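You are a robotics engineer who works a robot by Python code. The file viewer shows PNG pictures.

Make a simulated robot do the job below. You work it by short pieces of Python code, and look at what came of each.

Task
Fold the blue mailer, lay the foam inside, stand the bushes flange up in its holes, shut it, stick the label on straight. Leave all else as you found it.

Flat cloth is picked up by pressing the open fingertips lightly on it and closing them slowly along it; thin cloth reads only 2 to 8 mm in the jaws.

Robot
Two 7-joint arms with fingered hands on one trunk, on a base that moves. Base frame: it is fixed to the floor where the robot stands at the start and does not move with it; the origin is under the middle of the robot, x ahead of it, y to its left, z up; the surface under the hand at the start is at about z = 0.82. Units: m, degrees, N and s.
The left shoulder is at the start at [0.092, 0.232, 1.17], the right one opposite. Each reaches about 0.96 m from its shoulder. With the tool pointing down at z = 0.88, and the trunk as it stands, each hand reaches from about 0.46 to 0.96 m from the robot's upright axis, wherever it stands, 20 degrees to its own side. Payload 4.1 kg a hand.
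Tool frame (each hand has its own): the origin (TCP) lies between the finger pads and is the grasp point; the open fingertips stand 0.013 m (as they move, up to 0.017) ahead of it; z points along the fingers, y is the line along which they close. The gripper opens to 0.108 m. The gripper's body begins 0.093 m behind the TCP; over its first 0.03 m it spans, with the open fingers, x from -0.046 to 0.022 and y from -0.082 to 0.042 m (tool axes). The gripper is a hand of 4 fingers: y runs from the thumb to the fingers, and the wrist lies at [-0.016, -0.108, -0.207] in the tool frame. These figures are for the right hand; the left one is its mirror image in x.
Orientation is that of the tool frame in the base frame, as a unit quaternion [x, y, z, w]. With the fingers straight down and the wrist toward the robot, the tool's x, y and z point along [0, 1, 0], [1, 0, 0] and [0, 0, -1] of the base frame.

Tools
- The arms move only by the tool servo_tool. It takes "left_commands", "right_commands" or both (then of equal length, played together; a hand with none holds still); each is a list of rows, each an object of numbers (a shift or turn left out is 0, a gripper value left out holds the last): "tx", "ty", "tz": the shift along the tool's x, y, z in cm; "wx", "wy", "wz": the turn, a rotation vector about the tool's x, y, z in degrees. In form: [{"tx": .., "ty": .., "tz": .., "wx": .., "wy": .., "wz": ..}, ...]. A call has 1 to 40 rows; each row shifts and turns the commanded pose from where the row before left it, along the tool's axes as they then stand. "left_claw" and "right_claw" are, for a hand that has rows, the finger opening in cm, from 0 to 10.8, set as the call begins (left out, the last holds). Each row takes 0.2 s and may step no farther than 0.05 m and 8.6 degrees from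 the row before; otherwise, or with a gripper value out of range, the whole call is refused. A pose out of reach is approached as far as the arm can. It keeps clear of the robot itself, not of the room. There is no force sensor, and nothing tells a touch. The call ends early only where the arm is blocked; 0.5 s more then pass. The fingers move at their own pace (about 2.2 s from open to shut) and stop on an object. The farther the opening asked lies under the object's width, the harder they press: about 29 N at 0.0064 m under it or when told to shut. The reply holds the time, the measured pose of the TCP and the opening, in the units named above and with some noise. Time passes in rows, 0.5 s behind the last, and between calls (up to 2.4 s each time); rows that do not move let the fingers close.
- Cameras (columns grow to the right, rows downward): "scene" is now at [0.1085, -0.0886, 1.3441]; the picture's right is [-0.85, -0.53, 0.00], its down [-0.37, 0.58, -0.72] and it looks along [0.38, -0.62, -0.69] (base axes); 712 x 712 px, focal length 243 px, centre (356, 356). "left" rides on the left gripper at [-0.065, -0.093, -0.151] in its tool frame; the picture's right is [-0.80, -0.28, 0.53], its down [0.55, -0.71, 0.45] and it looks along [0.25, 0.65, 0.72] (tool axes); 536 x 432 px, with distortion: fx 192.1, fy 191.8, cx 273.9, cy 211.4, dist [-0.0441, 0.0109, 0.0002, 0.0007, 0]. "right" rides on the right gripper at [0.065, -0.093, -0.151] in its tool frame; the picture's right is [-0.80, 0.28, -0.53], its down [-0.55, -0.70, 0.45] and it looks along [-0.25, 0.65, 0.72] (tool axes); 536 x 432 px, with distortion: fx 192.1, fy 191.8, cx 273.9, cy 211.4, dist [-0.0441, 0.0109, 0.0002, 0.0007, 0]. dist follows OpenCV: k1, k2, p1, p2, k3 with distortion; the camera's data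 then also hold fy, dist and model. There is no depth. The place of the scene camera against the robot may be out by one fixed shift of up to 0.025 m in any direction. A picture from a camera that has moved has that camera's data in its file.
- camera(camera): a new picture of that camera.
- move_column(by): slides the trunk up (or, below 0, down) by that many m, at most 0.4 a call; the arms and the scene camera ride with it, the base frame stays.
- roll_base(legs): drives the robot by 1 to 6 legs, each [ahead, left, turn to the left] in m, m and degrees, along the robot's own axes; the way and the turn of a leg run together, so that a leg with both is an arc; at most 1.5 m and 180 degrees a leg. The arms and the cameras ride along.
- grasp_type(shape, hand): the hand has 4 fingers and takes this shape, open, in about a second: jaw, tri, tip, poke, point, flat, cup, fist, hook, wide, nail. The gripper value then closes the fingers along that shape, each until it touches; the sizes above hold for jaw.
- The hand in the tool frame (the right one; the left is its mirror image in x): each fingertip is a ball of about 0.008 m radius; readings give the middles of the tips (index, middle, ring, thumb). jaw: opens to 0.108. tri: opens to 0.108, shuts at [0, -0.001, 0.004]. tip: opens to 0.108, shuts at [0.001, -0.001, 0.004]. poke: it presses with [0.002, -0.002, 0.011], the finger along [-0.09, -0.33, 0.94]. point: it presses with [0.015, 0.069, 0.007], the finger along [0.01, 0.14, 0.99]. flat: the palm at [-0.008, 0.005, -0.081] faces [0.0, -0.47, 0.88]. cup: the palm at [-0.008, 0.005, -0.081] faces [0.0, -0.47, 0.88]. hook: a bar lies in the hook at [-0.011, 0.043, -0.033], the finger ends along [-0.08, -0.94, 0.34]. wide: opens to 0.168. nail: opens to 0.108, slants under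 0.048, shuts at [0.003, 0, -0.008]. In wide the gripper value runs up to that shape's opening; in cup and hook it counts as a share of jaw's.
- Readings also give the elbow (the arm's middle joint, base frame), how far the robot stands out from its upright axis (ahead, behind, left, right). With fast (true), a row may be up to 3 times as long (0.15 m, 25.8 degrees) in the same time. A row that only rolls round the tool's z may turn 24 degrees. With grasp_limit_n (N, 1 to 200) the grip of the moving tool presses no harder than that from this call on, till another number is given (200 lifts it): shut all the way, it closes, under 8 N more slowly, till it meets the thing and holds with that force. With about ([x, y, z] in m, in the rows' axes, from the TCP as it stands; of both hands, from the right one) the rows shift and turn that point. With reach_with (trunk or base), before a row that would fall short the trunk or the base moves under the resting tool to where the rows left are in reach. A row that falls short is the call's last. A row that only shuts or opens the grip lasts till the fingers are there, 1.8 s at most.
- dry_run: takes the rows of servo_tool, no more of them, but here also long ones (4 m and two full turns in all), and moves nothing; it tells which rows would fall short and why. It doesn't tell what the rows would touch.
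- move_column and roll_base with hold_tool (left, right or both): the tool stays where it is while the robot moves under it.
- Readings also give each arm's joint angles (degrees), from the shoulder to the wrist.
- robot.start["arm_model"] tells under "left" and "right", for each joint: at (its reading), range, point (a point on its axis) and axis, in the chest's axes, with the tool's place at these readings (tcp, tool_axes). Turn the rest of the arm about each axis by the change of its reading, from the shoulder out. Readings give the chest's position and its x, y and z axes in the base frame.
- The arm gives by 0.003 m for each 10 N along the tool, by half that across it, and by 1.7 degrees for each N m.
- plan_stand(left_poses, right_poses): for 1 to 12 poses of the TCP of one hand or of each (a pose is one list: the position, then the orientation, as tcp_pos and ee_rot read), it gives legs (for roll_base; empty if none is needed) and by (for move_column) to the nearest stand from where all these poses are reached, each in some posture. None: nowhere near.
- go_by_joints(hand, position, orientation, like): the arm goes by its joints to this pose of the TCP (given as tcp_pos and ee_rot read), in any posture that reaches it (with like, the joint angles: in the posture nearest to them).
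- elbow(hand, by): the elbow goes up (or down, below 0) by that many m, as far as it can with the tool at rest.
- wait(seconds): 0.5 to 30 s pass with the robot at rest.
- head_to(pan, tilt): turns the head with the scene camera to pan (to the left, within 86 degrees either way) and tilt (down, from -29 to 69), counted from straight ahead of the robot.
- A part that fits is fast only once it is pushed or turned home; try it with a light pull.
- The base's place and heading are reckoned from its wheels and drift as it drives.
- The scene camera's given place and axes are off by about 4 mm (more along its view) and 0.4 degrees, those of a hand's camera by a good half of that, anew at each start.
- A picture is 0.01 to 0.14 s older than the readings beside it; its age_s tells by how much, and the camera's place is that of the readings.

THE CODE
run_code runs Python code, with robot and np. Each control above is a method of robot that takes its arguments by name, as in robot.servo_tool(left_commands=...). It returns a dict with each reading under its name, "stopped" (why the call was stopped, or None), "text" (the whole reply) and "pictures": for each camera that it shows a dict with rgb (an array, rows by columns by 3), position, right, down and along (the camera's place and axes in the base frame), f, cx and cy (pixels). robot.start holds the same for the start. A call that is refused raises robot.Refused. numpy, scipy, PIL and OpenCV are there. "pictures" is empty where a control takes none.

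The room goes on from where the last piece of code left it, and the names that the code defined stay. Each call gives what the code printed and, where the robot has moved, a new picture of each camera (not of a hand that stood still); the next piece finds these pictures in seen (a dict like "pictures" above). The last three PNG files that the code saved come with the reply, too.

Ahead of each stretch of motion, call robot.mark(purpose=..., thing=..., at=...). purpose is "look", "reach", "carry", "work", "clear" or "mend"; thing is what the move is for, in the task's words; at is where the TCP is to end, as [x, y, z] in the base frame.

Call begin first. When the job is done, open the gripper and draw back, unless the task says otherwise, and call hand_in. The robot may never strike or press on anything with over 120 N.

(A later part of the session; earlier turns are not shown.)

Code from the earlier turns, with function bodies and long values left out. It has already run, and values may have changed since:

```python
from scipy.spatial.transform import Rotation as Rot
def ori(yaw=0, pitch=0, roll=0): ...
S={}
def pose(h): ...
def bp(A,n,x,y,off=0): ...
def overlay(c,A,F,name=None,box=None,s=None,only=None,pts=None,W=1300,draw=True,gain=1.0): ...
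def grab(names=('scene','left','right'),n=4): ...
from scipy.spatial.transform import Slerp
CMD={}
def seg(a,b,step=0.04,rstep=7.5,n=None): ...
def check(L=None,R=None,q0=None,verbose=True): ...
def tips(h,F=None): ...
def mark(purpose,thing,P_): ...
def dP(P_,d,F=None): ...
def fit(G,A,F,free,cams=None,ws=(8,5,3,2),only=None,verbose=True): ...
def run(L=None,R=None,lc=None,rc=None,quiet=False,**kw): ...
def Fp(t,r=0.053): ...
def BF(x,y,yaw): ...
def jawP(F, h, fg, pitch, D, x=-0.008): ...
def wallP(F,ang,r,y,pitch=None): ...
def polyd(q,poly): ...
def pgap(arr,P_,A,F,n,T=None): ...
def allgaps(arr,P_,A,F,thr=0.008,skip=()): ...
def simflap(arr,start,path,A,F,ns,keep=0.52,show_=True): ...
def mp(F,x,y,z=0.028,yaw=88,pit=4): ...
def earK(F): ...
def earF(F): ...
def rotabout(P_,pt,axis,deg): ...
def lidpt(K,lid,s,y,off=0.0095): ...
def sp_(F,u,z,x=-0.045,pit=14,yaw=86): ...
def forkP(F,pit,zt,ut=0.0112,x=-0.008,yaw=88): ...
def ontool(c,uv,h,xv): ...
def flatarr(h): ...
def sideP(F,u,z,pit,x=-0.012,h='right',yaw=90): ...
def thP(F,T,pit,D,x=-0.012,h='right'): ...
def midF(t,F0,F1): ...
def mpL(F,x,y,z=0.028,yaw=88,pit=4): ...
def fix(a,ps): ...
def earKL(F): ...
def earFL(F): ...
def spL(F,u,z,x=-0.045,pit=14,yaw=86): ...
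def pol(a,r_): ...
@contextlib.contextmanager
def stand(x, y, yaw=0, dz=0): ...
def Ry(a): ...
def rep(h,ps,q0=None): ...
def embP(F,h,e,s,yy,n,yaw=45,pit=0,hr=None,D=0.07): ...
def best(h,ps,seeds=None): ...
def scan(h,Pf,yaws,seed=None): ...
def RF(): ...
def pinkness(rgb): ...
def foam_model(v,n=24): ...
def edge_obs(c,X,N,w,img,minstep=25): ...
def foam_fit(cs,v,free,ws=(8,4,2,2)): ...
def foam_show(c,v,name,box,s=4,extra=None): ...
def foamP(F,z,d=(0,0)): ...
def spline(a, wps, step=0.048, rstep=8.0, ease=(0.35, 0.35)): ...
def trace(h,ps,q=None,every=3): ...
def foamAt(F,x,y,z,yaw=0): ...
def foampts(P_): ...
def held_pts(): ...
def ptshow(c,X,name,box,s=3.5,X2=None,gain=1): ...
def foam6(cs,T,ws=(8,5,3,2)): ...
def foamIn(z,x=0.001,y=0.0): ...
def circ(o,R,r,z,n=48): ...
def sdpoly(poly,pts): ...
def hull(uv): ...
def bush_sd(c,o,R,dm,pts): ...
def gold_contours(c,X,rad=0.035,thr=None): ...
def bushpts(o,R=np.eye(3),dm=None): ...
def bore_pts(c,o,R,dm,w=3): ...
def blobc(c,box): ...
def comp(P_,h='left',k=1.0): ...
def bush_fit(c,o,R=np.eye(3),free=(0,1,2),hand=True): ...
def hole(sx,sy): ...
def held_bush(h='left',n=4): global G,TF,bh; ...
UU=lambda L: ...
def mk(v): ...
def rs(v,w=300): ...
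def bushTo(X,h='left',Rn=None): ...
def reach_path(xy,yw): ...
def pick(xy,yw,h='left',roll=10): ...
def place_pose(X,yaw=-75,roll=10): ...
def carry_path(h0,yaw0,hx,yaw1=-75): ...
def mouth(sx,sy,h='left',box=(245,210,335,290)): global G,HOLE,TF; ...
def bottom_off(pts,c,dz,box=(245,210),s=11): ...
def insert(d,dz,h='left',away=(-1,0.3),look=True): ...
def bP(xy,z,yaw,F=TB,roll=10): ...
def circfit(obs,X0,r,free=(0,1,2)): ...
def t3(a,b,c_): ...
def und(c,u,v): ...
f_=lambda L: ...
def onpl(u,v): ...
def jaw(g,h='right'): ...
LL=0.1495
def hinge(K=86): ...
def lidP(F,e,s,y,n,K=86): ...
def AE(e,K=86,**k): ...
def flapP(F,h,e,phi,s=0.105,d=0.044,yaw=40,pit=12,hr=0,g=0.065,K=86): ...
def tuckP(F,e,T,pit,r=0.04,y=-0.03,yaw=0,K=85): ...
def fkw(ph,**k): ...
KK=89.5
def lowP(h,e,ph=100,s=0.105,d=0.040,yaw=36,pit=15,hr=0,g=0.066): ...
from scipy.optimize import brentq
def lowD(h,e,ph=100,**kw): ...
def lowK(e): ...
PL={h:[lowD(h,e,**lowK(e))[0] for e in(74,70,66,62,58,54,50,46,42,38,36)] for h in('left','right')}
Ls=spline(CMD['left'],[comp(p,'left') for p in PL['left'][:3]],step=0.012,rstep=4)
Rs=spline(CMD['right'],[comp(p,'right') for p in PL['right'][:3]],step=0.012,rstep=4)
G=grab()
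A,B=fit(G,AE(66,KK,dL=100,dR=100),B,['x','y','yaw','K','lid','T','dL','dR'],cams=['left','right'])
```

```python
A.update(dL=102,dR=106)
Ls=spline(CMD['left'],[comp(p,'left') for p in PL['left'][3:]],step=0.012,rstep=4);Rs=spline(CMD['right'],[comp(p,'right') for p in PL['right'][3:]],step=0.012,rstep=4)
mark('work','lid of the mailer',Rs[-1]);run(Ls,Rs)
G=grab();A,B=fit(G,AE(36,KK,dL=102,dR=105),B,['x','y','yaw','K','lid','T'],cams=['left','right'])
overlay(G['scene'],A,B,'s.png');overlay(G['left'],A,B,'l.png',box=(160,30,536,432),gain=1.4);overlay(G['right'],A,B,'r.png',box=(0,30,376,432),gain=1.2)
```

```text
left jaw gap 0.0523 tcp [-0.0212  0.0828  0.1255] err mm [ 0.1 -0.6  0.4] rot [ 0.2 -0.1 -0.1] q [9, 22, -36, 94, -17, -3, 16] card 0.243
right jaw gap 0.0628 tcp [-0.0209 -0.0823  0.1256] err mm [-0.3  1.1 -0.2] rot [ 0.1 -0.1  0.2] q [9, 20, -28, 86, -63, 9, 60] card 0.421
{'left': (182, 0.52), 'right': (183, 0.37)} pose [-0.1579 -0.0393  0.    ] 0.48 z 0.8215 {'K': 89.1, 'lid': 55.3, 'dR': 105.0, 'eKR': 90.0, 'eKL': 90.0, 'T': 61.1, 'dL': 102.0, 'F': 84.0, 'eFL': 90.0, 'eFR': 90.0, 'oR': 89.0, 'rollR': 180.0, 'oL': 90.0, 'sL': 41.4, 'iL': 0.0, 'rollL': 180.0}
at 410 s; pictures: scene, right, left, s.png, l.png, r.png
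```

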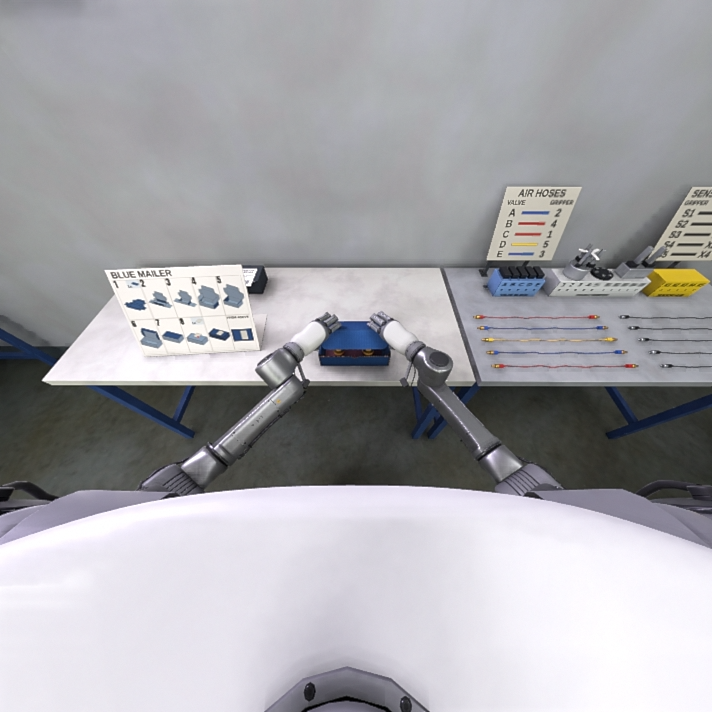

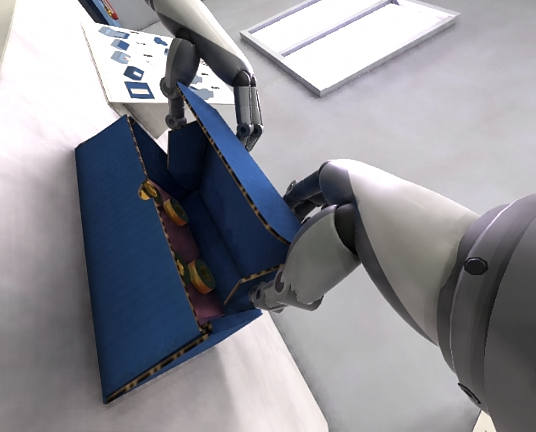

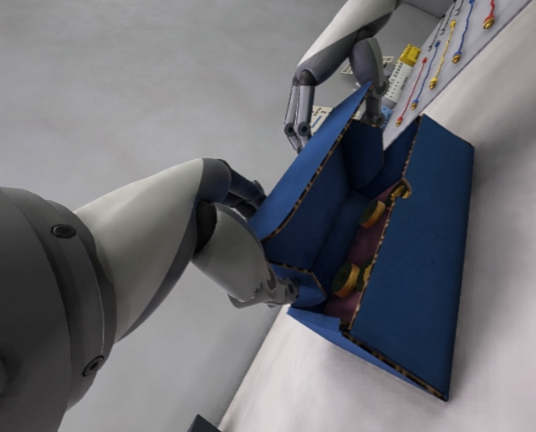

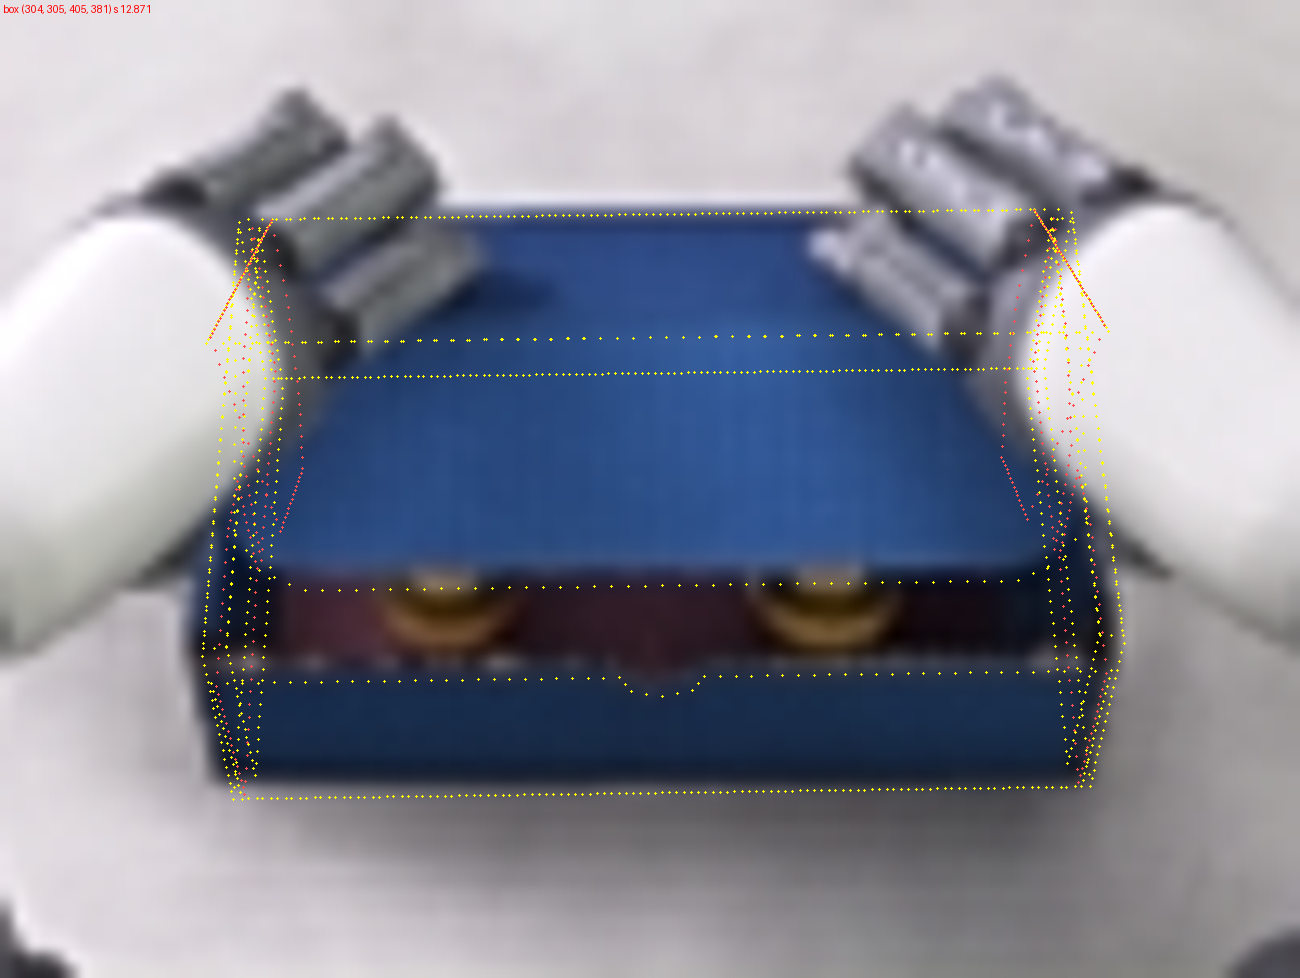

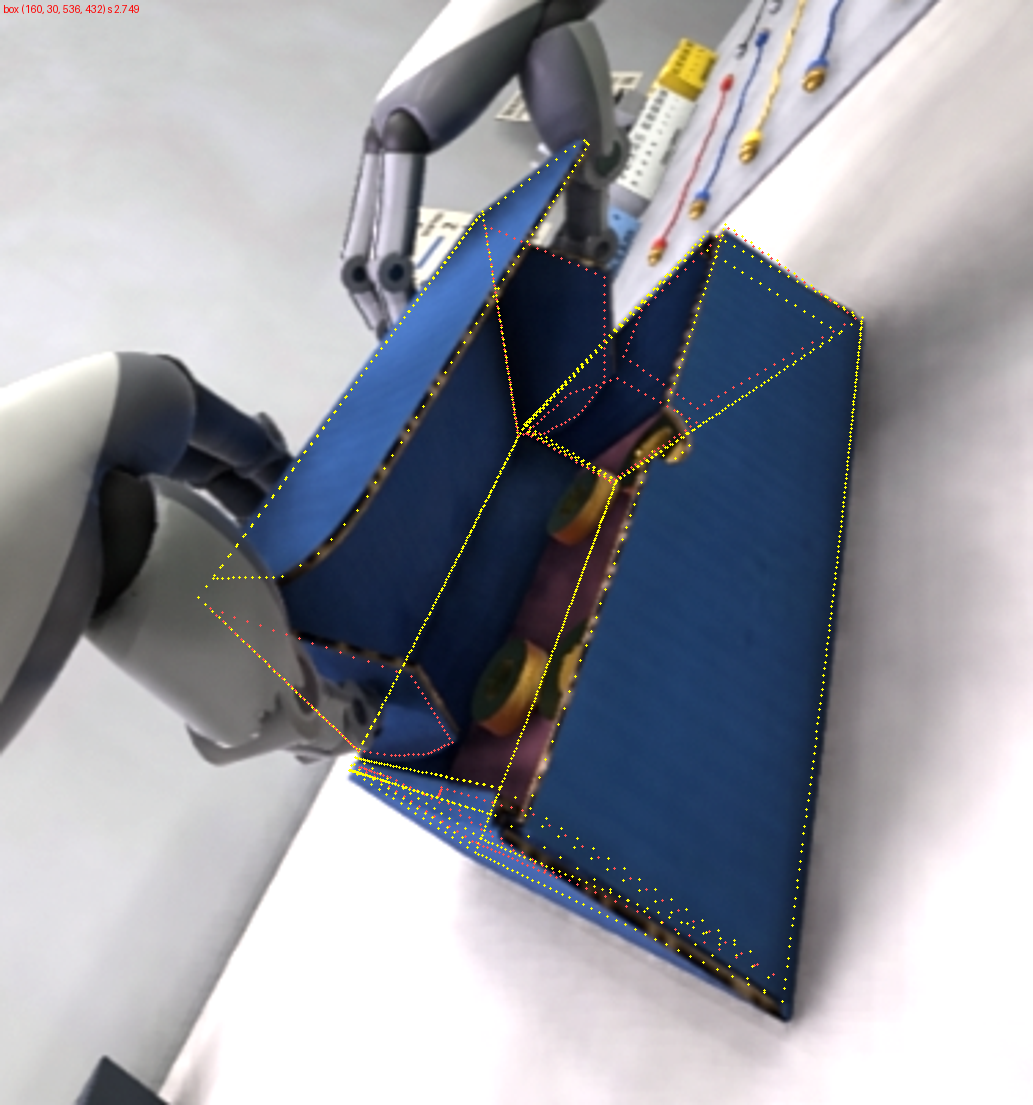

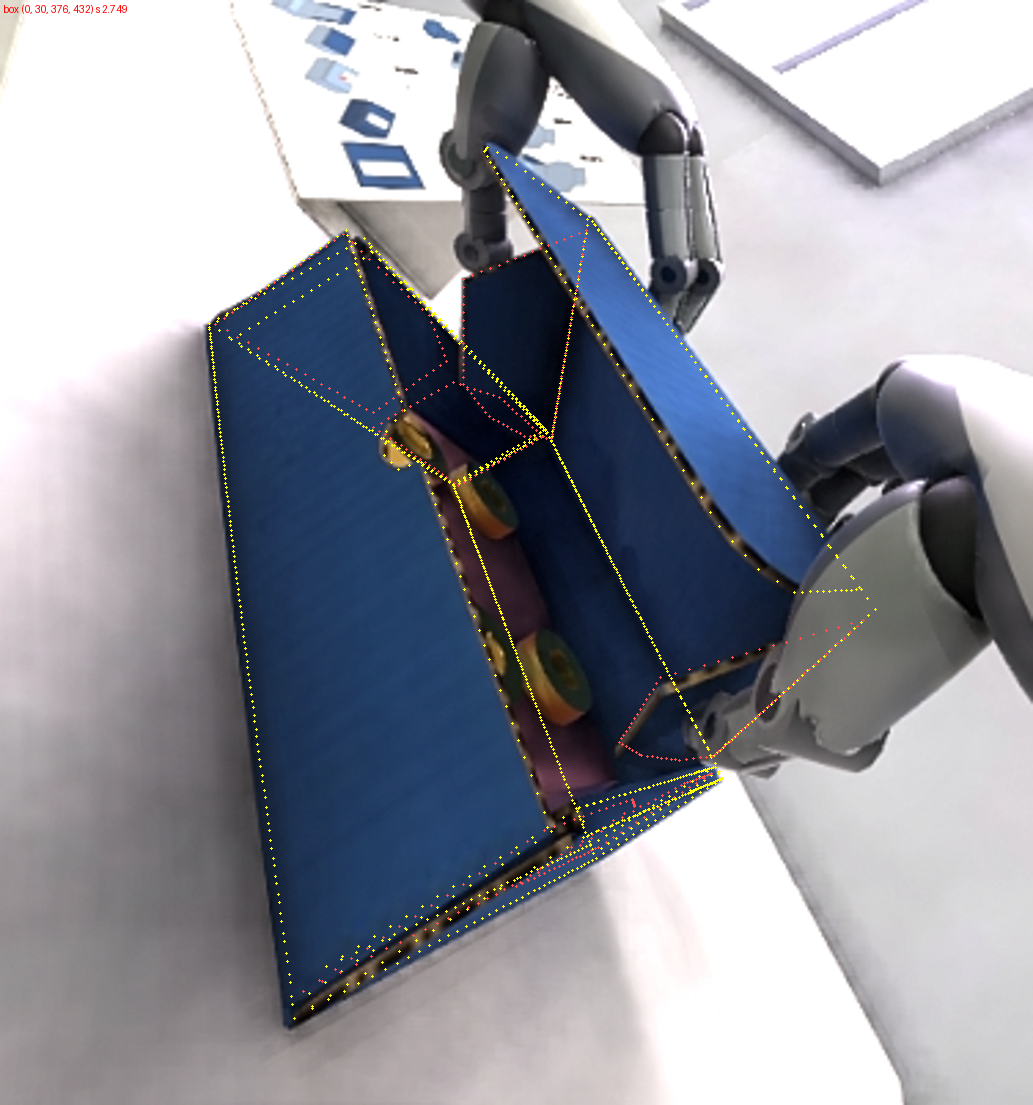

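```python
for h in('left','right'): print(h,np.round(S[h+'_fingertips'],4).tolist(),tips(h).round(3).tolist(),allgaps(jaw(0.066,h),pose(h),A,B,thr=0.012))
KK=89.3
def tkP(e,T,r=0.047,y=0.0,yaw=8,g=0.066,fg=0.0,tg=0.0):
    # thumb on the tuck's outer face, fingers on the lid's top
    t=np.radians(T);o=0.0105+tg;p=lidP(B,e,LL+r*np.cos(t)+o*np.sin(t),y,-r*np.sin(t)+o*np.cos(t),KK);AA=AE(e,KK,T=T,dL=90,dR=90);J=jaw(g,'right')
    def mk(pit): R=B.R@Ry(-pit)@ori(yaw);return B.w(p)-R@J[15,:3],R
    def f(pit):
        X=B.l(mk(pit)[0]+J[[0,5,10],:3]@mk(pit)[1].T);hx,hz=hinge(KK);return ((X[:,0]-hx)*np.sin(np.radians(e))+(X[:,2]-hz)*np.cos(np.radians(e))).min()-0.0095-fg
    pit=brentq(f,-30,60);return mk(pit),pit,AA
for e,T in[(36,61),(33,75),(30,88),(27,98),(24,102),(21,102),(18,100)]:
    P,pit,AA=tkP(e,T);print(e,T,round(pit,1),B.l(P[0]).round(3),allgaps(jaw(0.066,'right'),P,AA,B,thr=0.012),'tuck tip',bp(AA,'T',0.3571,0).round(4))
def hh(PL_,PR_,gl=0.066,gr=0.066):
    a=jaw(gl,'left');b=jaw(gr,'right');X=PL_[0]+a[:,:3]@PL_[1].T;Y=PR_[0]+b[:,:3]@PR_[1].T
    D=np.linalg.norm(X[:,None]-Y[None],axis=2)-a[:,3:]-b[:,3];i,j=np.unravel_index(D.argmin(),D.shape);return round(D.min(),3),int(i),int(j)
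print(hh(CMD['left'],tkP(36,61)[0]))
```

```text
left [[-0.0085, 0.0362, 0.0051], [0.0091, 0.033, 0.004], [0.027, 0.0279, -0.0005], [0.003, -0.0354, 0.0029]] [[-0.007, 0.052, 0.143], [0.001, 0.067, 0.149], [0.006, 0.084, 0.156], [-0.027, 0.108, 0.101]] {'lid': (3.1, 10), 'T': (4.8, 25), 'dL': (-0.7, 15)}
right [[0.0073, 0.0366, 0.0051], [-0.0111, 0.0371, 0.0044], [-0.0281, 0.0314, -0.0003], [-0.004, -0.0411, 0.0029]] [[-0.007, -0.052, 0.144], [0.003, -0.065, 0.152], [0.007, -0.082, 0.158], [-0.029, -0.111, 0.098]] {'lid': (3.2, 10), 'T': (2.9, 25), 'dR': (0.0, 15)}
36 61 0.3 [-0.051  0.009  0.151] {'lid': (-0.0, 10), 'T': (-0.1, 15)} tuck tip [-0.0997  0.      0.133 ]
33 75 9.4 [-0.052  0.009  0.138] {'lid': (-0.1, 10), 'T': (-0.1, 15)} tuck tip [-0.0941  0.      0.1114]
30 88 16.4 [-0.049  0.009  0.125] {'lid': (-0.1, 10), 'T': (-0.1, 15)} tuck tip [-0.085   0.      0.0937]
27 98 20.8 [-0.045  0.009  0.114] {'lid': (-0.1, 10), 'T': (-0.1, 15)} tuck tip [-0.0762  0.      0.0808]
24 102 24.0 [-0.044  0.009  0.106] {'lid': (-0.1, 10), 'T': (-0.1, 15)} tuck tip [-0.0723  0.      0.0717]
21 102 27.0 [-0.046  0.009  0.1  ] {'F': (5.5, 15), 'lid': (-0.1, 10), 'T': (-0.1, 15)} tuck tip [-0.0721  0.      0.0639]
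18 100 29.9 [-0.049  0.009  0.094] {'F': (1.1, 15), 'lid': (-0.1, 10), 'T': (-0.1, 15)} tuck tip [-0.0737  0.      0.0563]
(np.float64(0.009), 11, 11)
at 410 s; pictures: none, as the robot has not moved
```

```python
R0_=CMD['right'];L0_=CMD['left']
Pt=tkP(35,61,fg=0.001,tg=0.002)[0]
def mixP(a,b,t,d=(0,0,0)):
    sl=Slerp([0,1],Rot.from_matrix([a[1],b[1]]));return a[0]+(b[0]-a[0])*t+B.R@np.array(d,float),sl(t).as_matrix()
w1=dP(R0_,(0.002,-0.020,0.008))
w2=(B.w([-0.03,-0.098,0.172]),mixP(R0_,Pt,0.3)[1])
w3=(B.w([-0.045,-0.06,0.192]),mixP(R0_,Pt,0.7)[1])
w4=dP(Pt,(0,-0.012,0.022))
Rs=spline(R0_,[w1,w2,w3,w4,Pt],step=0.03,rstep=7,ease=(0.3,0.25))
L1=dP(L0_,(-0.002,0.016,-0.005));Ls=seg(L0_,L1,n=4)
AA=AE(35,KK,T=61,dL=90,dR=90)
for i,p in enumerate(Rs): print(i,B.l(p[0]).round(3),allgaps(jaw(0.066,'right'),p,AA,B,thr=0.012),hh(Ls[min(i,3)],p))
print(allgaps(jaw(0.066,'left'),L1,AA,B,thr=0.012))
check(Ls,Rs);trace('right',Rs)
```

```text
0 [-0.018 -0.093  0.129] {'lid': (8.0, 10), 'dR': (1.1, 15)} (np.float64(0.091), 11, 11)
1 [-0.018 -0.103  0.136] {'dR': (10.7, 15)} (np.float64(0.106), 11, 11)
2 [-0.022 -0.103  0.149] {'dR': (9.4, 15)} (np.float64(0.111), 12, 11)
3 [-0.027 -0.101  0.163] {'dR': (6.1, 15)} (np.float64(0.116), 12, 11)
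4 [-0.031 -0.097  0.173] {'lid': (5.2, 15), 'T': (8.2, 15), 'dR': (6.6, 15)} (np.float64(0.116), 12, 11)
5 [-0.034 -0.091  0.181] {'lid': (5.8, 15), 'T': (3.6, 15), 'dR': (11.9, 15)} (np.float64(0.114), 12, 11)
6 [-0.038 -0.081  0.187] {'T': (10.3, 15)} (np.float64(0.107), 12, 10)
7 [-0.042 -0.069  0.191] {} (np.float64(0.098), 12, 10)
8 [-0.046 -0.055  0.192] {} (np.float64(0.086), 12, 10)
9 [-0.05  -0.035  0.188] {} (np.float64(0.067), 12, 10)
10 [-0.052 -0.014  0.179] {} (np.float64(0.047), 11, 10)
11 [-0.054 -0.     0.17 ] {} (np.float64(0.034), 11, 10)
12 [-0.054  0.006  0.159] {'lid': (7.4, 10), 'T': (9.1, 15)} (np.float64(0.027), 11, 10)
13 [-0.053  0.009  0.151] {'lid': (1.0, 10), 'T': (1.9, 15)} (np.float64(0.024), 11, 11)
{'lid': (-1.3, 10), 'dL': (7.6, 15)}
left n 4 err 0.000 margin 46 card 0.228 wall 0.532 table 0.129 q [  8.  24. -35.  93. -17.  -1.  16.]
right n 14 err 0.000 margin 28 card 0.343 wall 0.504 table 0.097 q [ 51.  28. -73. 106.  18. -80.  79.]
arm-arm 0.039 at 13
0 [-0.17 -0.13  0.13] e 0.000 mg 44 [0.432 0.529 0.097] elbow [-0.67 -0.39  0.19] [  9.  21. -27.  86. -62.  10.  60.]
3 [-0.18 -0.14  0.16] e 0.000 mg 43 [0.444 0.528 0.165] elbow [-0.56 -0.51  0.31] [ 29.  46. -64. 101. -43. -28.  80.]
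6 [-0.2  -0.12  0.19] e 0.000 mg 30 [0.431 0.525 0.241] elbow [-0.5  -0.5   0.35] [ 42.  46. -74. 114. -10. -55.  73.]
9 [-0.21 -0.07  0.19] e 0.000 mg 30 [0.39  0.512 0.242] elbow [-0.45 -0.44  0.36] [ 49.  37. -72. 114.  12. -75.  75.]
12 [-0.21 -0.03  0.16] e 0.000 mg 34 [0.348 0.504 0.209] elbow [-0.44 -0.39  0.34] [ 51.  29. -72. 107.  19. -81.  79.]
13 [-0.21 -0.03  0.15] e 0.000 mg 35 [0.343 0.504 0.201] elbow [-0.44 -0.38  0.34] [ 51.  28. -73. 106.  18. -80.  79.]
at 410 s; pictures: none, as the robot has not moved
```

```python
w2=(B.w([-0.03,-0.105,0.178]),w2[1]);w3=(B.w([-0.045,-0.06,0.194]),w3[1])
Rs=spline(R0_,[w1,w2,w3,w4,Pt],step=0.03,rstep=7,ease=(0.3,0.25))
print([allgaps(jaw(0.066,'right'),p,AA,B,thr=0.008) for p in Rs])
mark('reach','tuck of the mailer',Rs[-1]);run(Ls,Rs)
G=grab();A,B=fit(G,AE(35,KK,T=61,dL=90,dR=90),B,['x','y','yaw','K','lid','T'],cams=['left','right'])
for h in('left','right'): print(h,np.round(S[h+'_fingertips'],4).tolist(),tips(h).round(3).tolist(),allgaps(jaw(0.066,h),pose(h),A,B,thr=0.012))
overlay(G['left'],A,B,'l.png',box=(160,30,536,432),gain=1.4);overlay(G['right'],A,B,'r.png',box=(0,100,436,432),gain=1.2)
```

```text
[{'lid': (8.0, 10), 'dR': (1.1, 15)}, {}, {}, {}, {}, {}, {}, {}, {}, {}, {}, {}, {'lid': (7.4, 10)}, {'lid': (1.0, 10), 'T': (1.9, 15)}]
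left jaw gap 0.0669 tcp [-0.0186  0.1004  0.1199] err mm [ 2.6  0.5 -0.2] rot [ 0.3 -0.2 -0.1] q [8, 24, -35, 94, -17, -2, 16] card 0.229
right jaw gap 0.0661 tcp [-0.053   0.0102  0.1516] err mm [0.5 1.1 0.7] rot [-0.1 -0.1 -0.1] q [51, 28, -72, 106, 18, -81, 78] card 0.342
{'left': (183, 0.54), 'right': (128, 0.64)} pose [-0.1574 -0.0392  0.    ] 1.28 z 0.8215 {'K': 89.4, 'lid': 56.0, 'dR': 90.0, 'eKR': 90.0, 'eKL': 90.0, 'T': 60.6, 'dL': 90.0, 'F': 84.0, 'eFL': 90.0, 'eFR': 90.0, 'oR': 89.0, 'rollR': 180.0, 'oL': 90.0, 'sL': 41.4, 'iL': 0.0, 'rollL': 180.0}
left [[-0.009, 0.0412, 0.0038], [0.0091, 0.0401, 0.0038], [0.0276, 0.041, 0.0004], [0.0044, -0.0412, 0.0036]] [[-0.006, 0.066, 0.142], [0.004, 0.08, 0.148], [0.012, 0.093, 0.158], [-0.026, 0.13, 0.092]] {'lid': (1.2, 10), 'dL': (8.4, 15)}
right [[0.0081, 0.0412, 0.0048], [-0.0097, 0.0408, 0.0042], [-0.0271, 0.0416, -0.0007], [-0.004, -0.0411, 0.0029]] [[-0.013, 0.024, 0.148], [-0.012, 0.006, 0.148], [-0.009, -0.011, 0.153], [-0.093, 0.002, 0.148]] {'lid': (2.7, 10), 'T': (2.9, 15)}
at 414 s; pictures: scene, right, left, l.png, r.png
```

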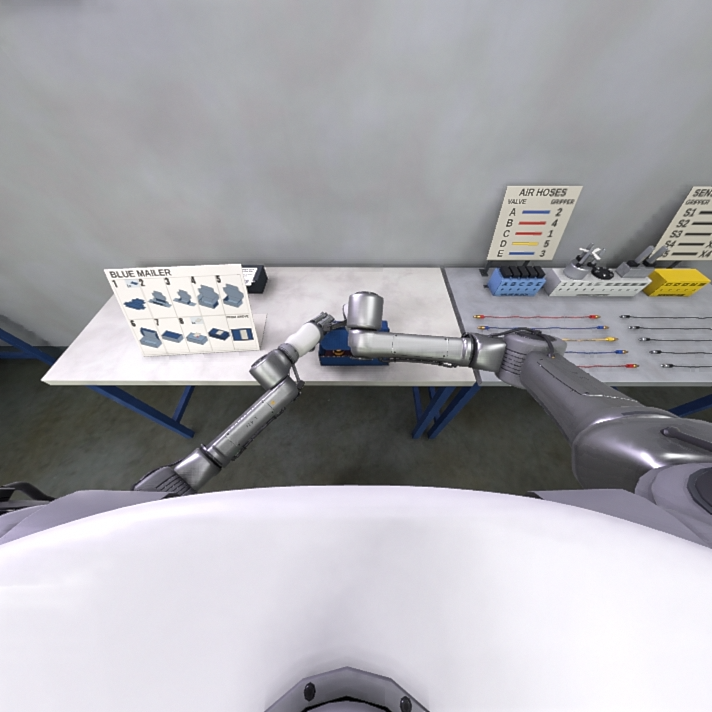

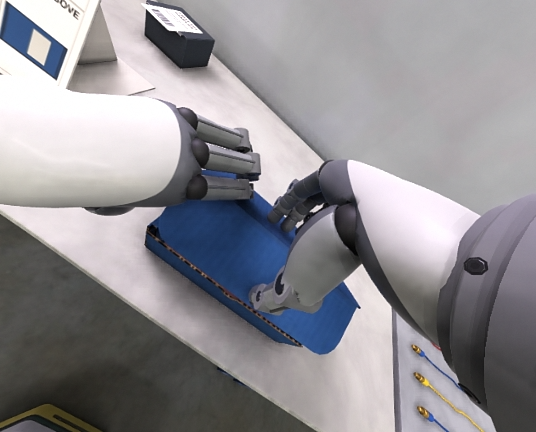

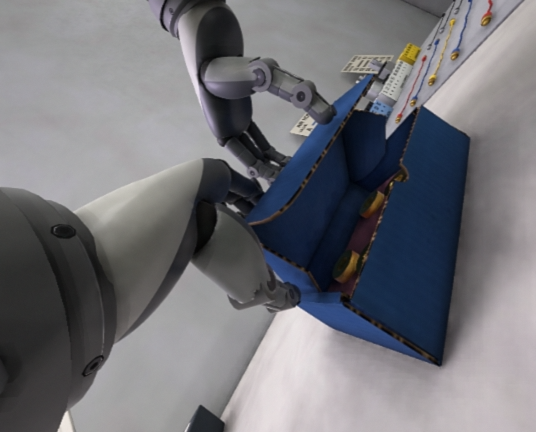

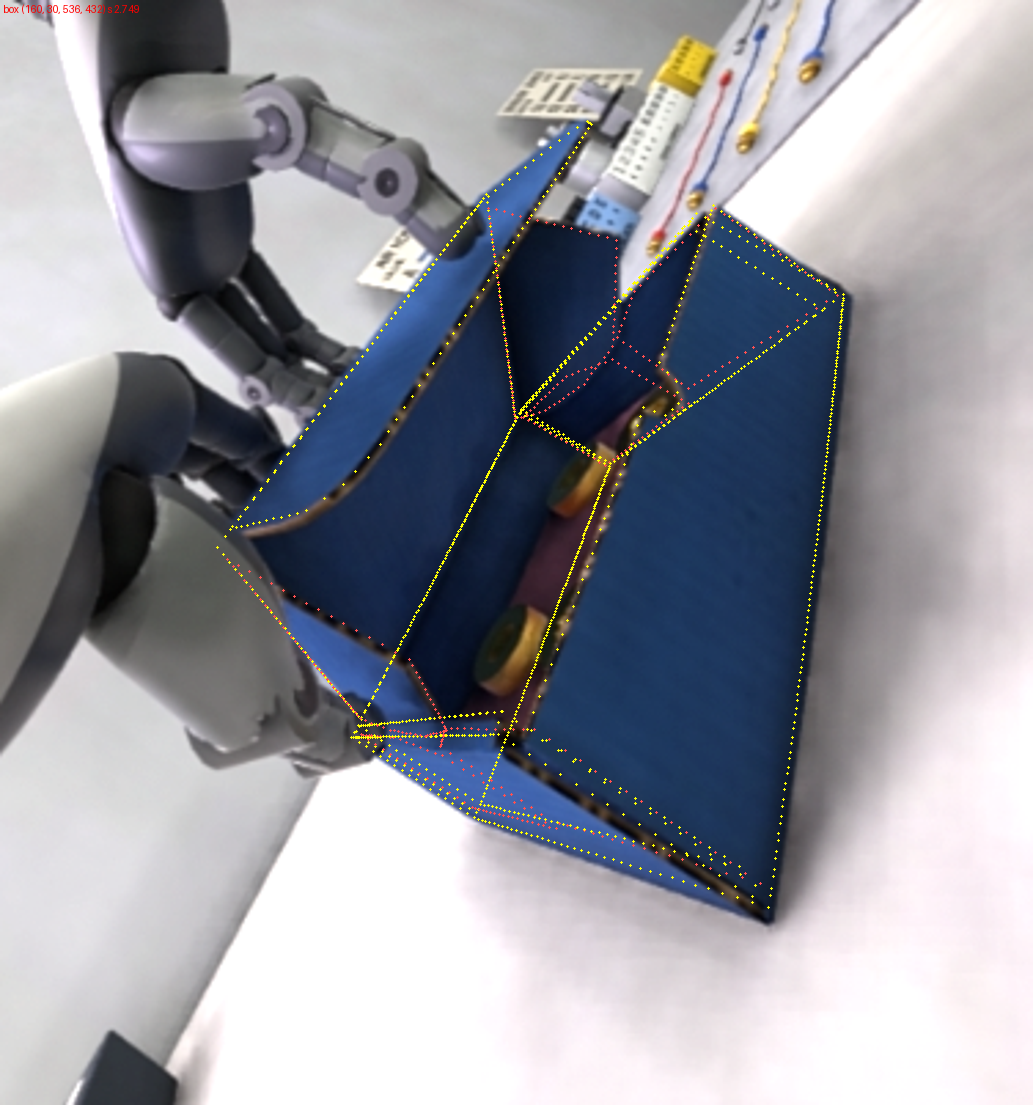

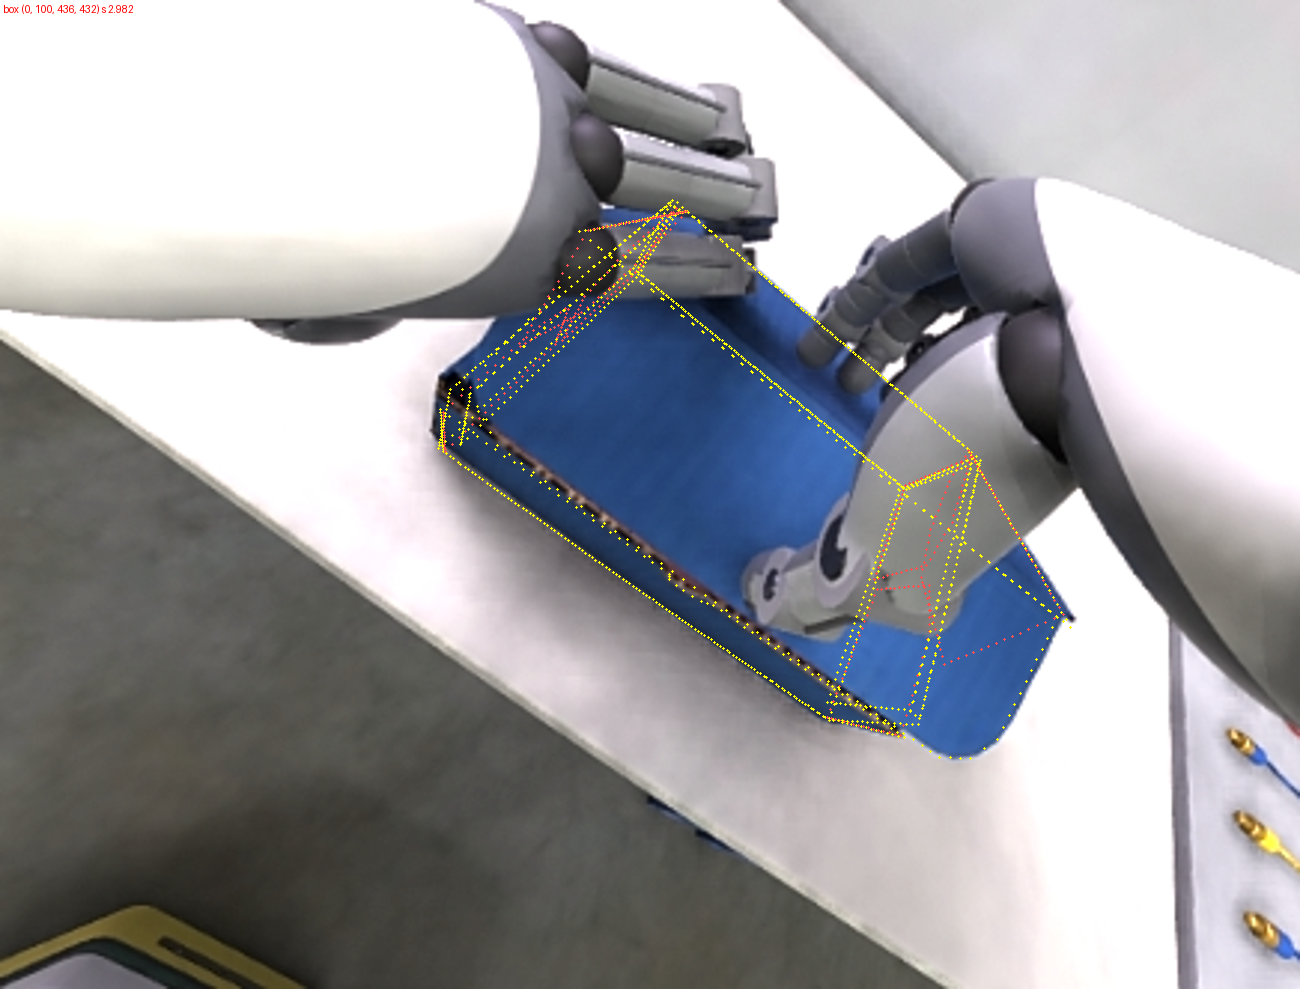

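```python
JLf=jaw(0.066,'left')
def brP(yaw=-40,pit=22,z=0.056,ty=0.136):
    R=B.R@ori(yaw,pit);X=JLf[:,:3]@(B.R.T@R).T
    return B.w([0.0763+0.0015+0.0095-X[10,0],ty-X[15,1],z-X[10,2]]),R
for yaw,pit in[(-40,22),(-40,28),(-30,25),(-50,25)]:
    P=brP(yaw,pit);print(yaw,pit,B.l(P[0]).round(3),allgaps(JLf,P,AE(35,KK,T=61,dL=90,dR=90),B,thr=0.012),hh(P,CMD['right']),'thumb',B.l(P[0]+P[1]@JLf[15,:3]).round(3),'cam',B.l(P[0]+P[1]@JLf[22,:3]).round(3))
Pb=brP(-40,24)
L0_=CMD['left']
wl=[dP(L0_,(0.014,0.008,0.002)),(B.w([0.045,0.112,0.108]),mixP(L0_,Pb,0.55)[1]),dP(Pb,(0.012,0.003,0.028)),dP(Pb,(0.005,0,0.004)),Pb]
Ls=spline(L0_,wl,step=0.03,rstep=7,ease=(0.3,0.25))
TP=[tkP(e,T)[0] for e,T in[(33.5,66),(32,78),(29.5,90),(27,99),(24,102)]]
for i,p in enumerate(Ls): print(i,B.l(p[0]).round(3),allgaps(JLf,p,AE(35,KK,T=61,dL=90,dR=90),B,thr=0.012),hh(p,CMD['right']))
q=check(Ls,[CMD['right']]*len(Ls));Rs=spline(CMD['right'],TP,step=0.01,rstep=4);check([Pb]*len(Rs),Rs,q0=q);print(hh(Pb,TP[-1]))
```

```text
-40 22 [0.063 0.11  0.044] {'K': (0.9, 10), 'eKL': (9.4, 15), 'oL': (5.8, 15), 'iL': (11.9, 15), 'lid': (2.3, 11)} (np.float64(0.082), 14, 11) thumb [0.037 0.136 0.027] cam [-0.097  0.152  0.156]
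-40 28 [0.064 0.111 0.04 ] {'K': (0.9, 10), 'eKL': (9.4, 15), 'oL': (5.8, 15), 'iL': (11.9, 15), 'lid': (0.9, 11)} (np.float64(0.086), 14, 11) thumb [0.04  0.136 0.019] cam [-0.104  0.161  0.136]
-30 25 [0.058 0.115 0.042] {'K': (0.9, 10), 'eKL': (9.3, 15), 'oL': (5.8, 15), 'iL': (11.9, 15), 'lid': (1.7, 11), 'dL': (11.8, 19)} (np.float64(0.084), 14, 11) thumb [0.029 0.136 0.023] cam [-0.112  0.132  0.146]
-50 25 [0.069 0.106 0.042] {'K': (0.9, 10), 'eKL': (9.4, 15), 'oL': (5.8, 15), 'iL': (11.9, 15), 'lid': (1.5, 11)} (np.float64(0.085), 14, 11) thumb [0.049 0.136 0.023] cam [-0.084  0.181  0.146]
0 [-0.011  0.106  0.122] {'lid': (5.7, 10)} (np.float64(0.027), 11, 11)
1 [0.003 0.11  0.122] {} (np.float64(0.032), 12, 12)
2 [0.022 0.112 0.118] {} (np.float64(0.036), 12, 12)
3 [0.04  0.112 0.111] {} (np.float64(0.05), 13, 12)
4 [0.057 0.113 0.1  ] {'oL': (10.3, 15), 'sL': (10.3, 15)} (np.float64(0.063), 14, 12)
5 [0.073 0.114 0.081] {'oL': (9.6, 15), 'sL': (11.8, 15)} (np.float64(0.079), 14, 12)
6 [0.074 0.112 0.063] {'eKL': (11.5, 15), 'oL': (8.0, 15)} (np.float64(0.087), 14, 12)
7 [0.069 0.111 0.049] {'K': (7.1, 10), 'eKL': (9.7, 15), 'oL': (6.2, 15), 'lid': (9.2, 10)} (np.float64(0.086), 14, 11)
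8 [0.063 0.11  0.043] {'K': (0.9, 10), 'eKL': (9.3, 15), 'oL': (5.8, 15), 'iL': (11.9, 15), 'lid': (1.8, 11)} (np.float64(0.083), 14, 11)
left n 9 err 0.000 margin 47 card 0.139 wall 0.409 table 0.096 q [ 35.  34. -61.  76.  18. -12.  35.]
right n 9 err 0.000 margin 34 card 0.343 wall 0.505 table 0.201 q [ 51.  28. -73. 107.  19. -81.  79.]
arm-arm 0.042 at 1
left n 8 err 0.000 margin 57 card 0.141 wall 0.420 table 0.096 q [ 35.  34. -61.  76.  18. -12.  35.]
right n 8 err 0.000 margin 35 card 0.340 wall 0.507 table 0.161 q [ 41.  26. -79.  98. -18. -71.  88.]
arm-arm 0.089 at 5
(np.float64(0.078), 14, 11)
at 414 s; pictures: none, as the robot has not moved
```

```python
mark('reach','back wall of the mailer',Ls[-1]);run(Ls,seg(CMD['right'],tkP(34,62)[0],n=2),quiet=True)
Rs=spline(CMD['right'],TP[1:],step=0.01,rstep=4)
mark('work','tuck of the mailer',Rs[-1]);run(None,Rs)
G=grab();A,B2=fit(G,AE(24,KK,T=102,dL=90,dR=90),B,['x','y','yaw','lid','T'],cams=['left','right'])
for h in('left','right'): print(h,np.round(S[h+'_fingertips'],4).tolist(),tips(h).round(3).tolist(),allgaps(jaw(0.066,h),pose(h),A,B2,thr=0.012))
print(bp(A,'T',0.3571,0))
overlay(G['left'],A,B2,'l.png',box=(160,30,536,432),gain=1.4);overlay(G['right'],A,B2,'r.png',box=(0,100,436,432),gain=1.2)
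```

```text
left jaw gap 0.0677 tcp [0.0653 0.1105 0.0434] err mm [2.1 0.3 0.4] rot [-0.3  0.   0. ] q [35, 34, -60, 75, 18, -11, 34] card 0.139
right jaw gap 0.0681 tcp [-0.0456  0.0105  0.107 ] err mm [-1.4  1.4  0.5] rot [ 0.1  0.1 -0. ] q [42, 26, -80, 98, -18, -72, 89] card 0.338
{'left': (78, 0.78), 'right': (167, 0.72)} pose [-0.1569 -0.0393  0.    ] 1.2 z 0.8215 {'K': 89.3, 'lid': 65.7, 'dR': 90.0, 'eKR': 90.0, 'eKL': 90.0, 'T': 94.6, 'dL': 90.0, 'F': 84.0, 'eFL': 90.0, 'eFR': 90.0, 'oR': 89.0, 'rollR': 180.0, 'oL': 90.0, 'sL': 41.4, 'iL': 0.0, 'rollL': 180.0}
left [[-0.0093, 0.0397, 0.0054], [0.0091, 0.0401, 0.0038], [0.0276, 0.041, 0.0004], [0.0044, -0.0412, 0.0036]] [[0.089, 0.079, 0.055], [0.1, 0.093, 0.056], [0.112, 0.108, 0.06], [0.04, 0.137, 0.023]] {'K': (2.3, 10), 'eKL': (9.8, 15), 'oL': (6.3, 15), 'lid': (3.3, 11)}
right [[0.0077, 0.0399, 0.0033], [-0.0097, 0.0408, 0.0042], [-0.0271, 0.0416, -0.0007], [-0.0042, -0.0423, 0.0026]] [[-0.009, 0.024, 0.12], [-0.006, 0.007, 0.12], [-0.005, -0.011, 0.126], [-0.082, 0.0, 0.088]] {'F': (11.7, 15), 'lid': (-2.1, 10), 'T': (-4.9, 15)}
[-0.0799  0.      0.0765]
at 419 s; pictures: scene, right, left, l.png, r.png
```

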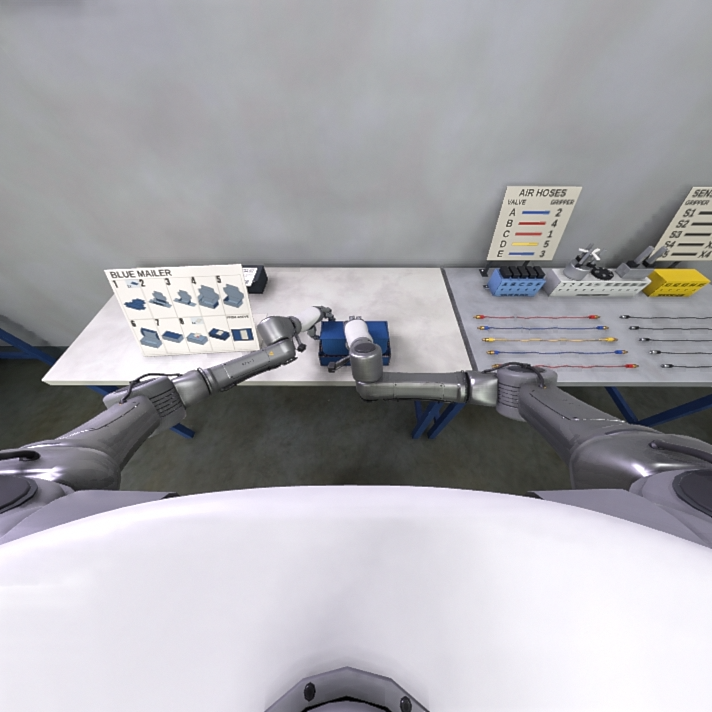

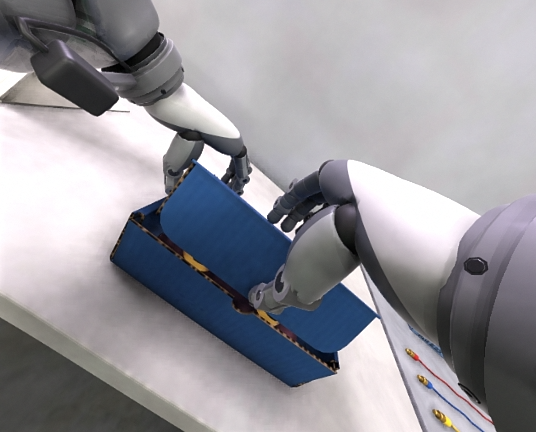

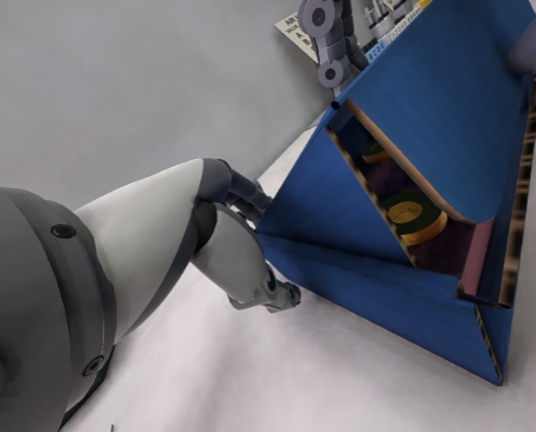

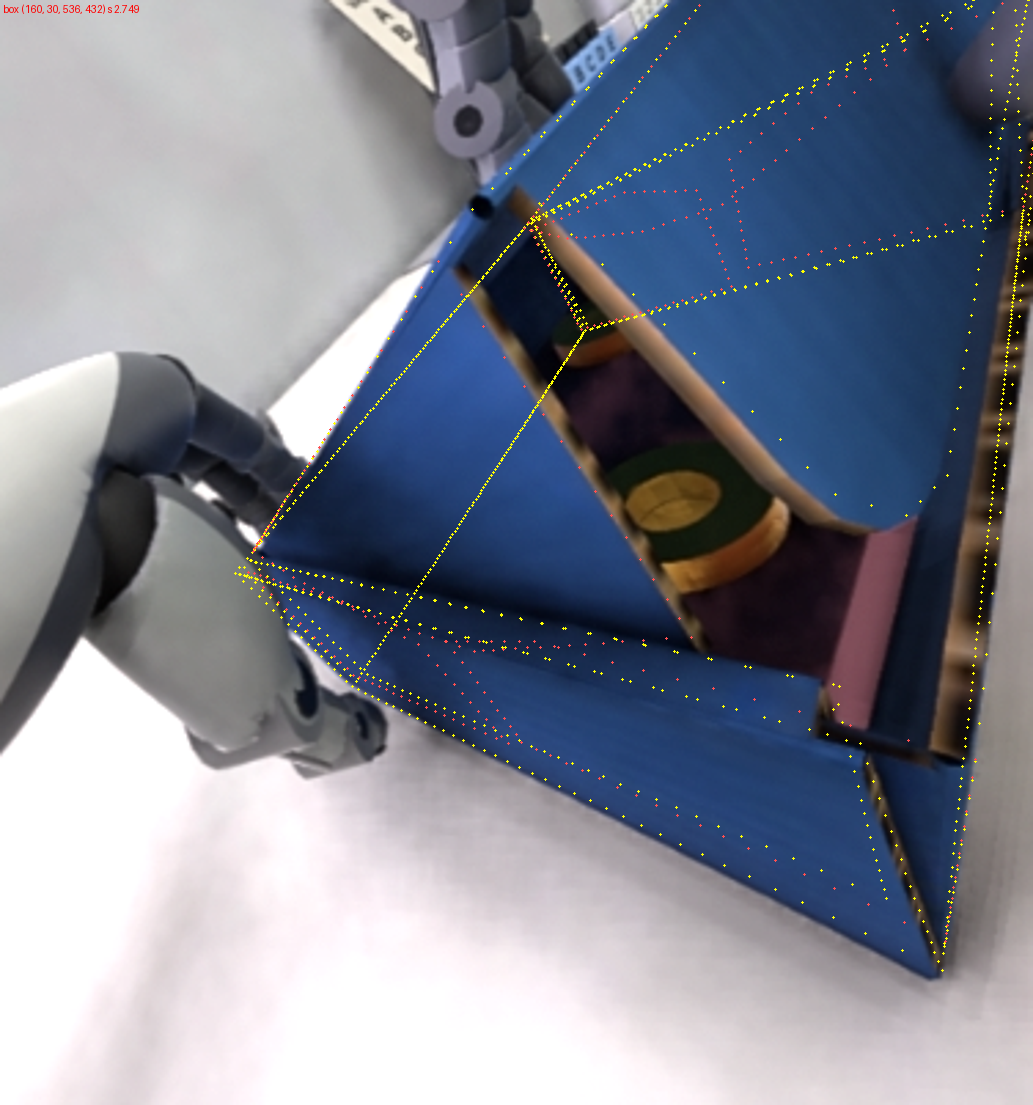

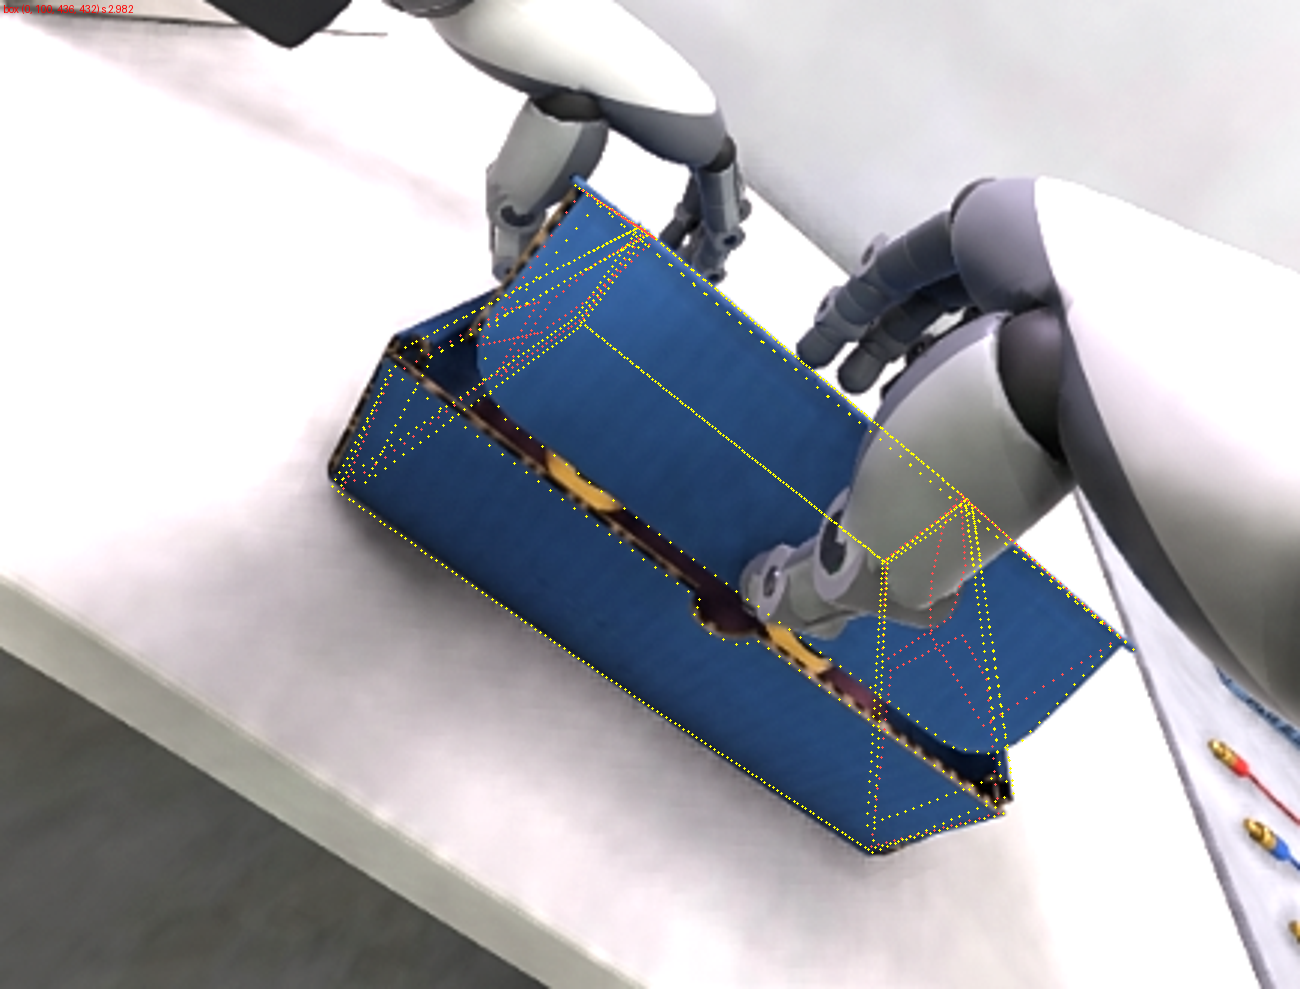

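```python
TP2=[tkP(e,T,tg=tg,fg=fg,r=r)[0] for e,T,tg,fg,r in[(23,102,-0.004,-0.001,0.047),(20.5,101,-0.005,-0.0015,0.046),(18,99,-0.005,-0.0015,0.045)]]
Rs=spline(CMD['right'],TP2,step=0.007,rstep=4)
print([allgaps(jaw(0.068,'right'),p,AE(18,KK,T=99,dL=90,dR=90),B,thr=0.008,skip=('T','lid')) for p in Rs])
mark('work','tuck of the mailer',Rs[-1]);run(None,Rs)
G=grab();A,B2=fit(G,AE(18,KK,T=99,dL=90,dR=90),B,['x','y','yaw','lid','T'],cams=['left','right'])
for h in('left','right'): print(h,np.round(S[h+'_fingertips'],4).tolist(),tips(h).round(3).tolist(),allgaps(jaw(0.066,h),pose(h),A,B2,thr=0.012))
print(bp(A,'T',0.3571,0))
overlay(G['left'],A,B2,'l.png',box=(160,30,536,432),gain=1.4,only=['T','F','lid']);overlay(G['right'],A,B2,'r.png',box=(0,100,436,432),gain=1.2,only=['T','F','lid'])
```

```text
[{}, {'F': (7.8, 15)}, {'F': (4.2, 15)}, {'F': (2.2, 15)}]
left jaw gap 0.0679 tcp [0.0652 0.1106 0.0434] err mm [2.  0.4 0.4] rot [-0.3  0.   0. ] q [35, 34, -60, 75, 18, -11, 34] card 0.139
right jaw gap 0.0687 tcp [-0.0439  0.0094  0.0943] err mm [-1.1  0.3  1.3] rot [-0.   0.1  0.3] q [41, 26, -82, 95, -21, -70, 92] card 0.336
{'left': (114, 0.84), 'right': (164, 1.07)} pose [-0.1578 -0.0395  0.    ] 0.79 z 0.8215 {'K': 89.3, 'lid': 71.8, 'dR': 90.0, 'eKR': 90.0, 'eKL': 90.0, 'T': 98.5, 'dL': 90.0, 'F': 84.0, 'eFL': 90.0, 'eFR': 90.0, 'oR': 89.0, 'rollR': 180.0, 'oL': 90.0, 'sL': 41.4, 'iL': 0.0, 'rollL': 180.0}
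left [[-0.0093, 0.0397, 0.0054], [0.0091, 0.0401, 0.0038], [0.0276, 0.041, 0.0004], [0.0044, -0.0412, 0.0036]] [[0.089, 0.079, 0.055], [0.1, 0.093, 0.056], [0.112, 0.108, 0.06], [0.04, 0.137, 0.023]] {'K': (2.5, 10), 'eKL': (10.4, 15), 'oL': (6.8, 15), 'lid': (3.5, 11)}
right [[0.0084, 0.0419, 0.0055], [-0.0097, 0.0408, 0.0042], [-0.0271, 0.0416, -0.0007], [-0.0042, -0.0423, 0.0026]] [[-0.005, 0.023, 0.107], [-0.004, 0.005, 0.109], [-0.004, -0.012, 0.114], [-0.08, -0.0, 0.074]] {'F': (2.9, 15), 'lid': (-2.0, 10), 'T': (-4.9, 15)}
[-0.0755  0.      0.059 ]
at 420 s; pictures: scene, right, l.png, r.png
```

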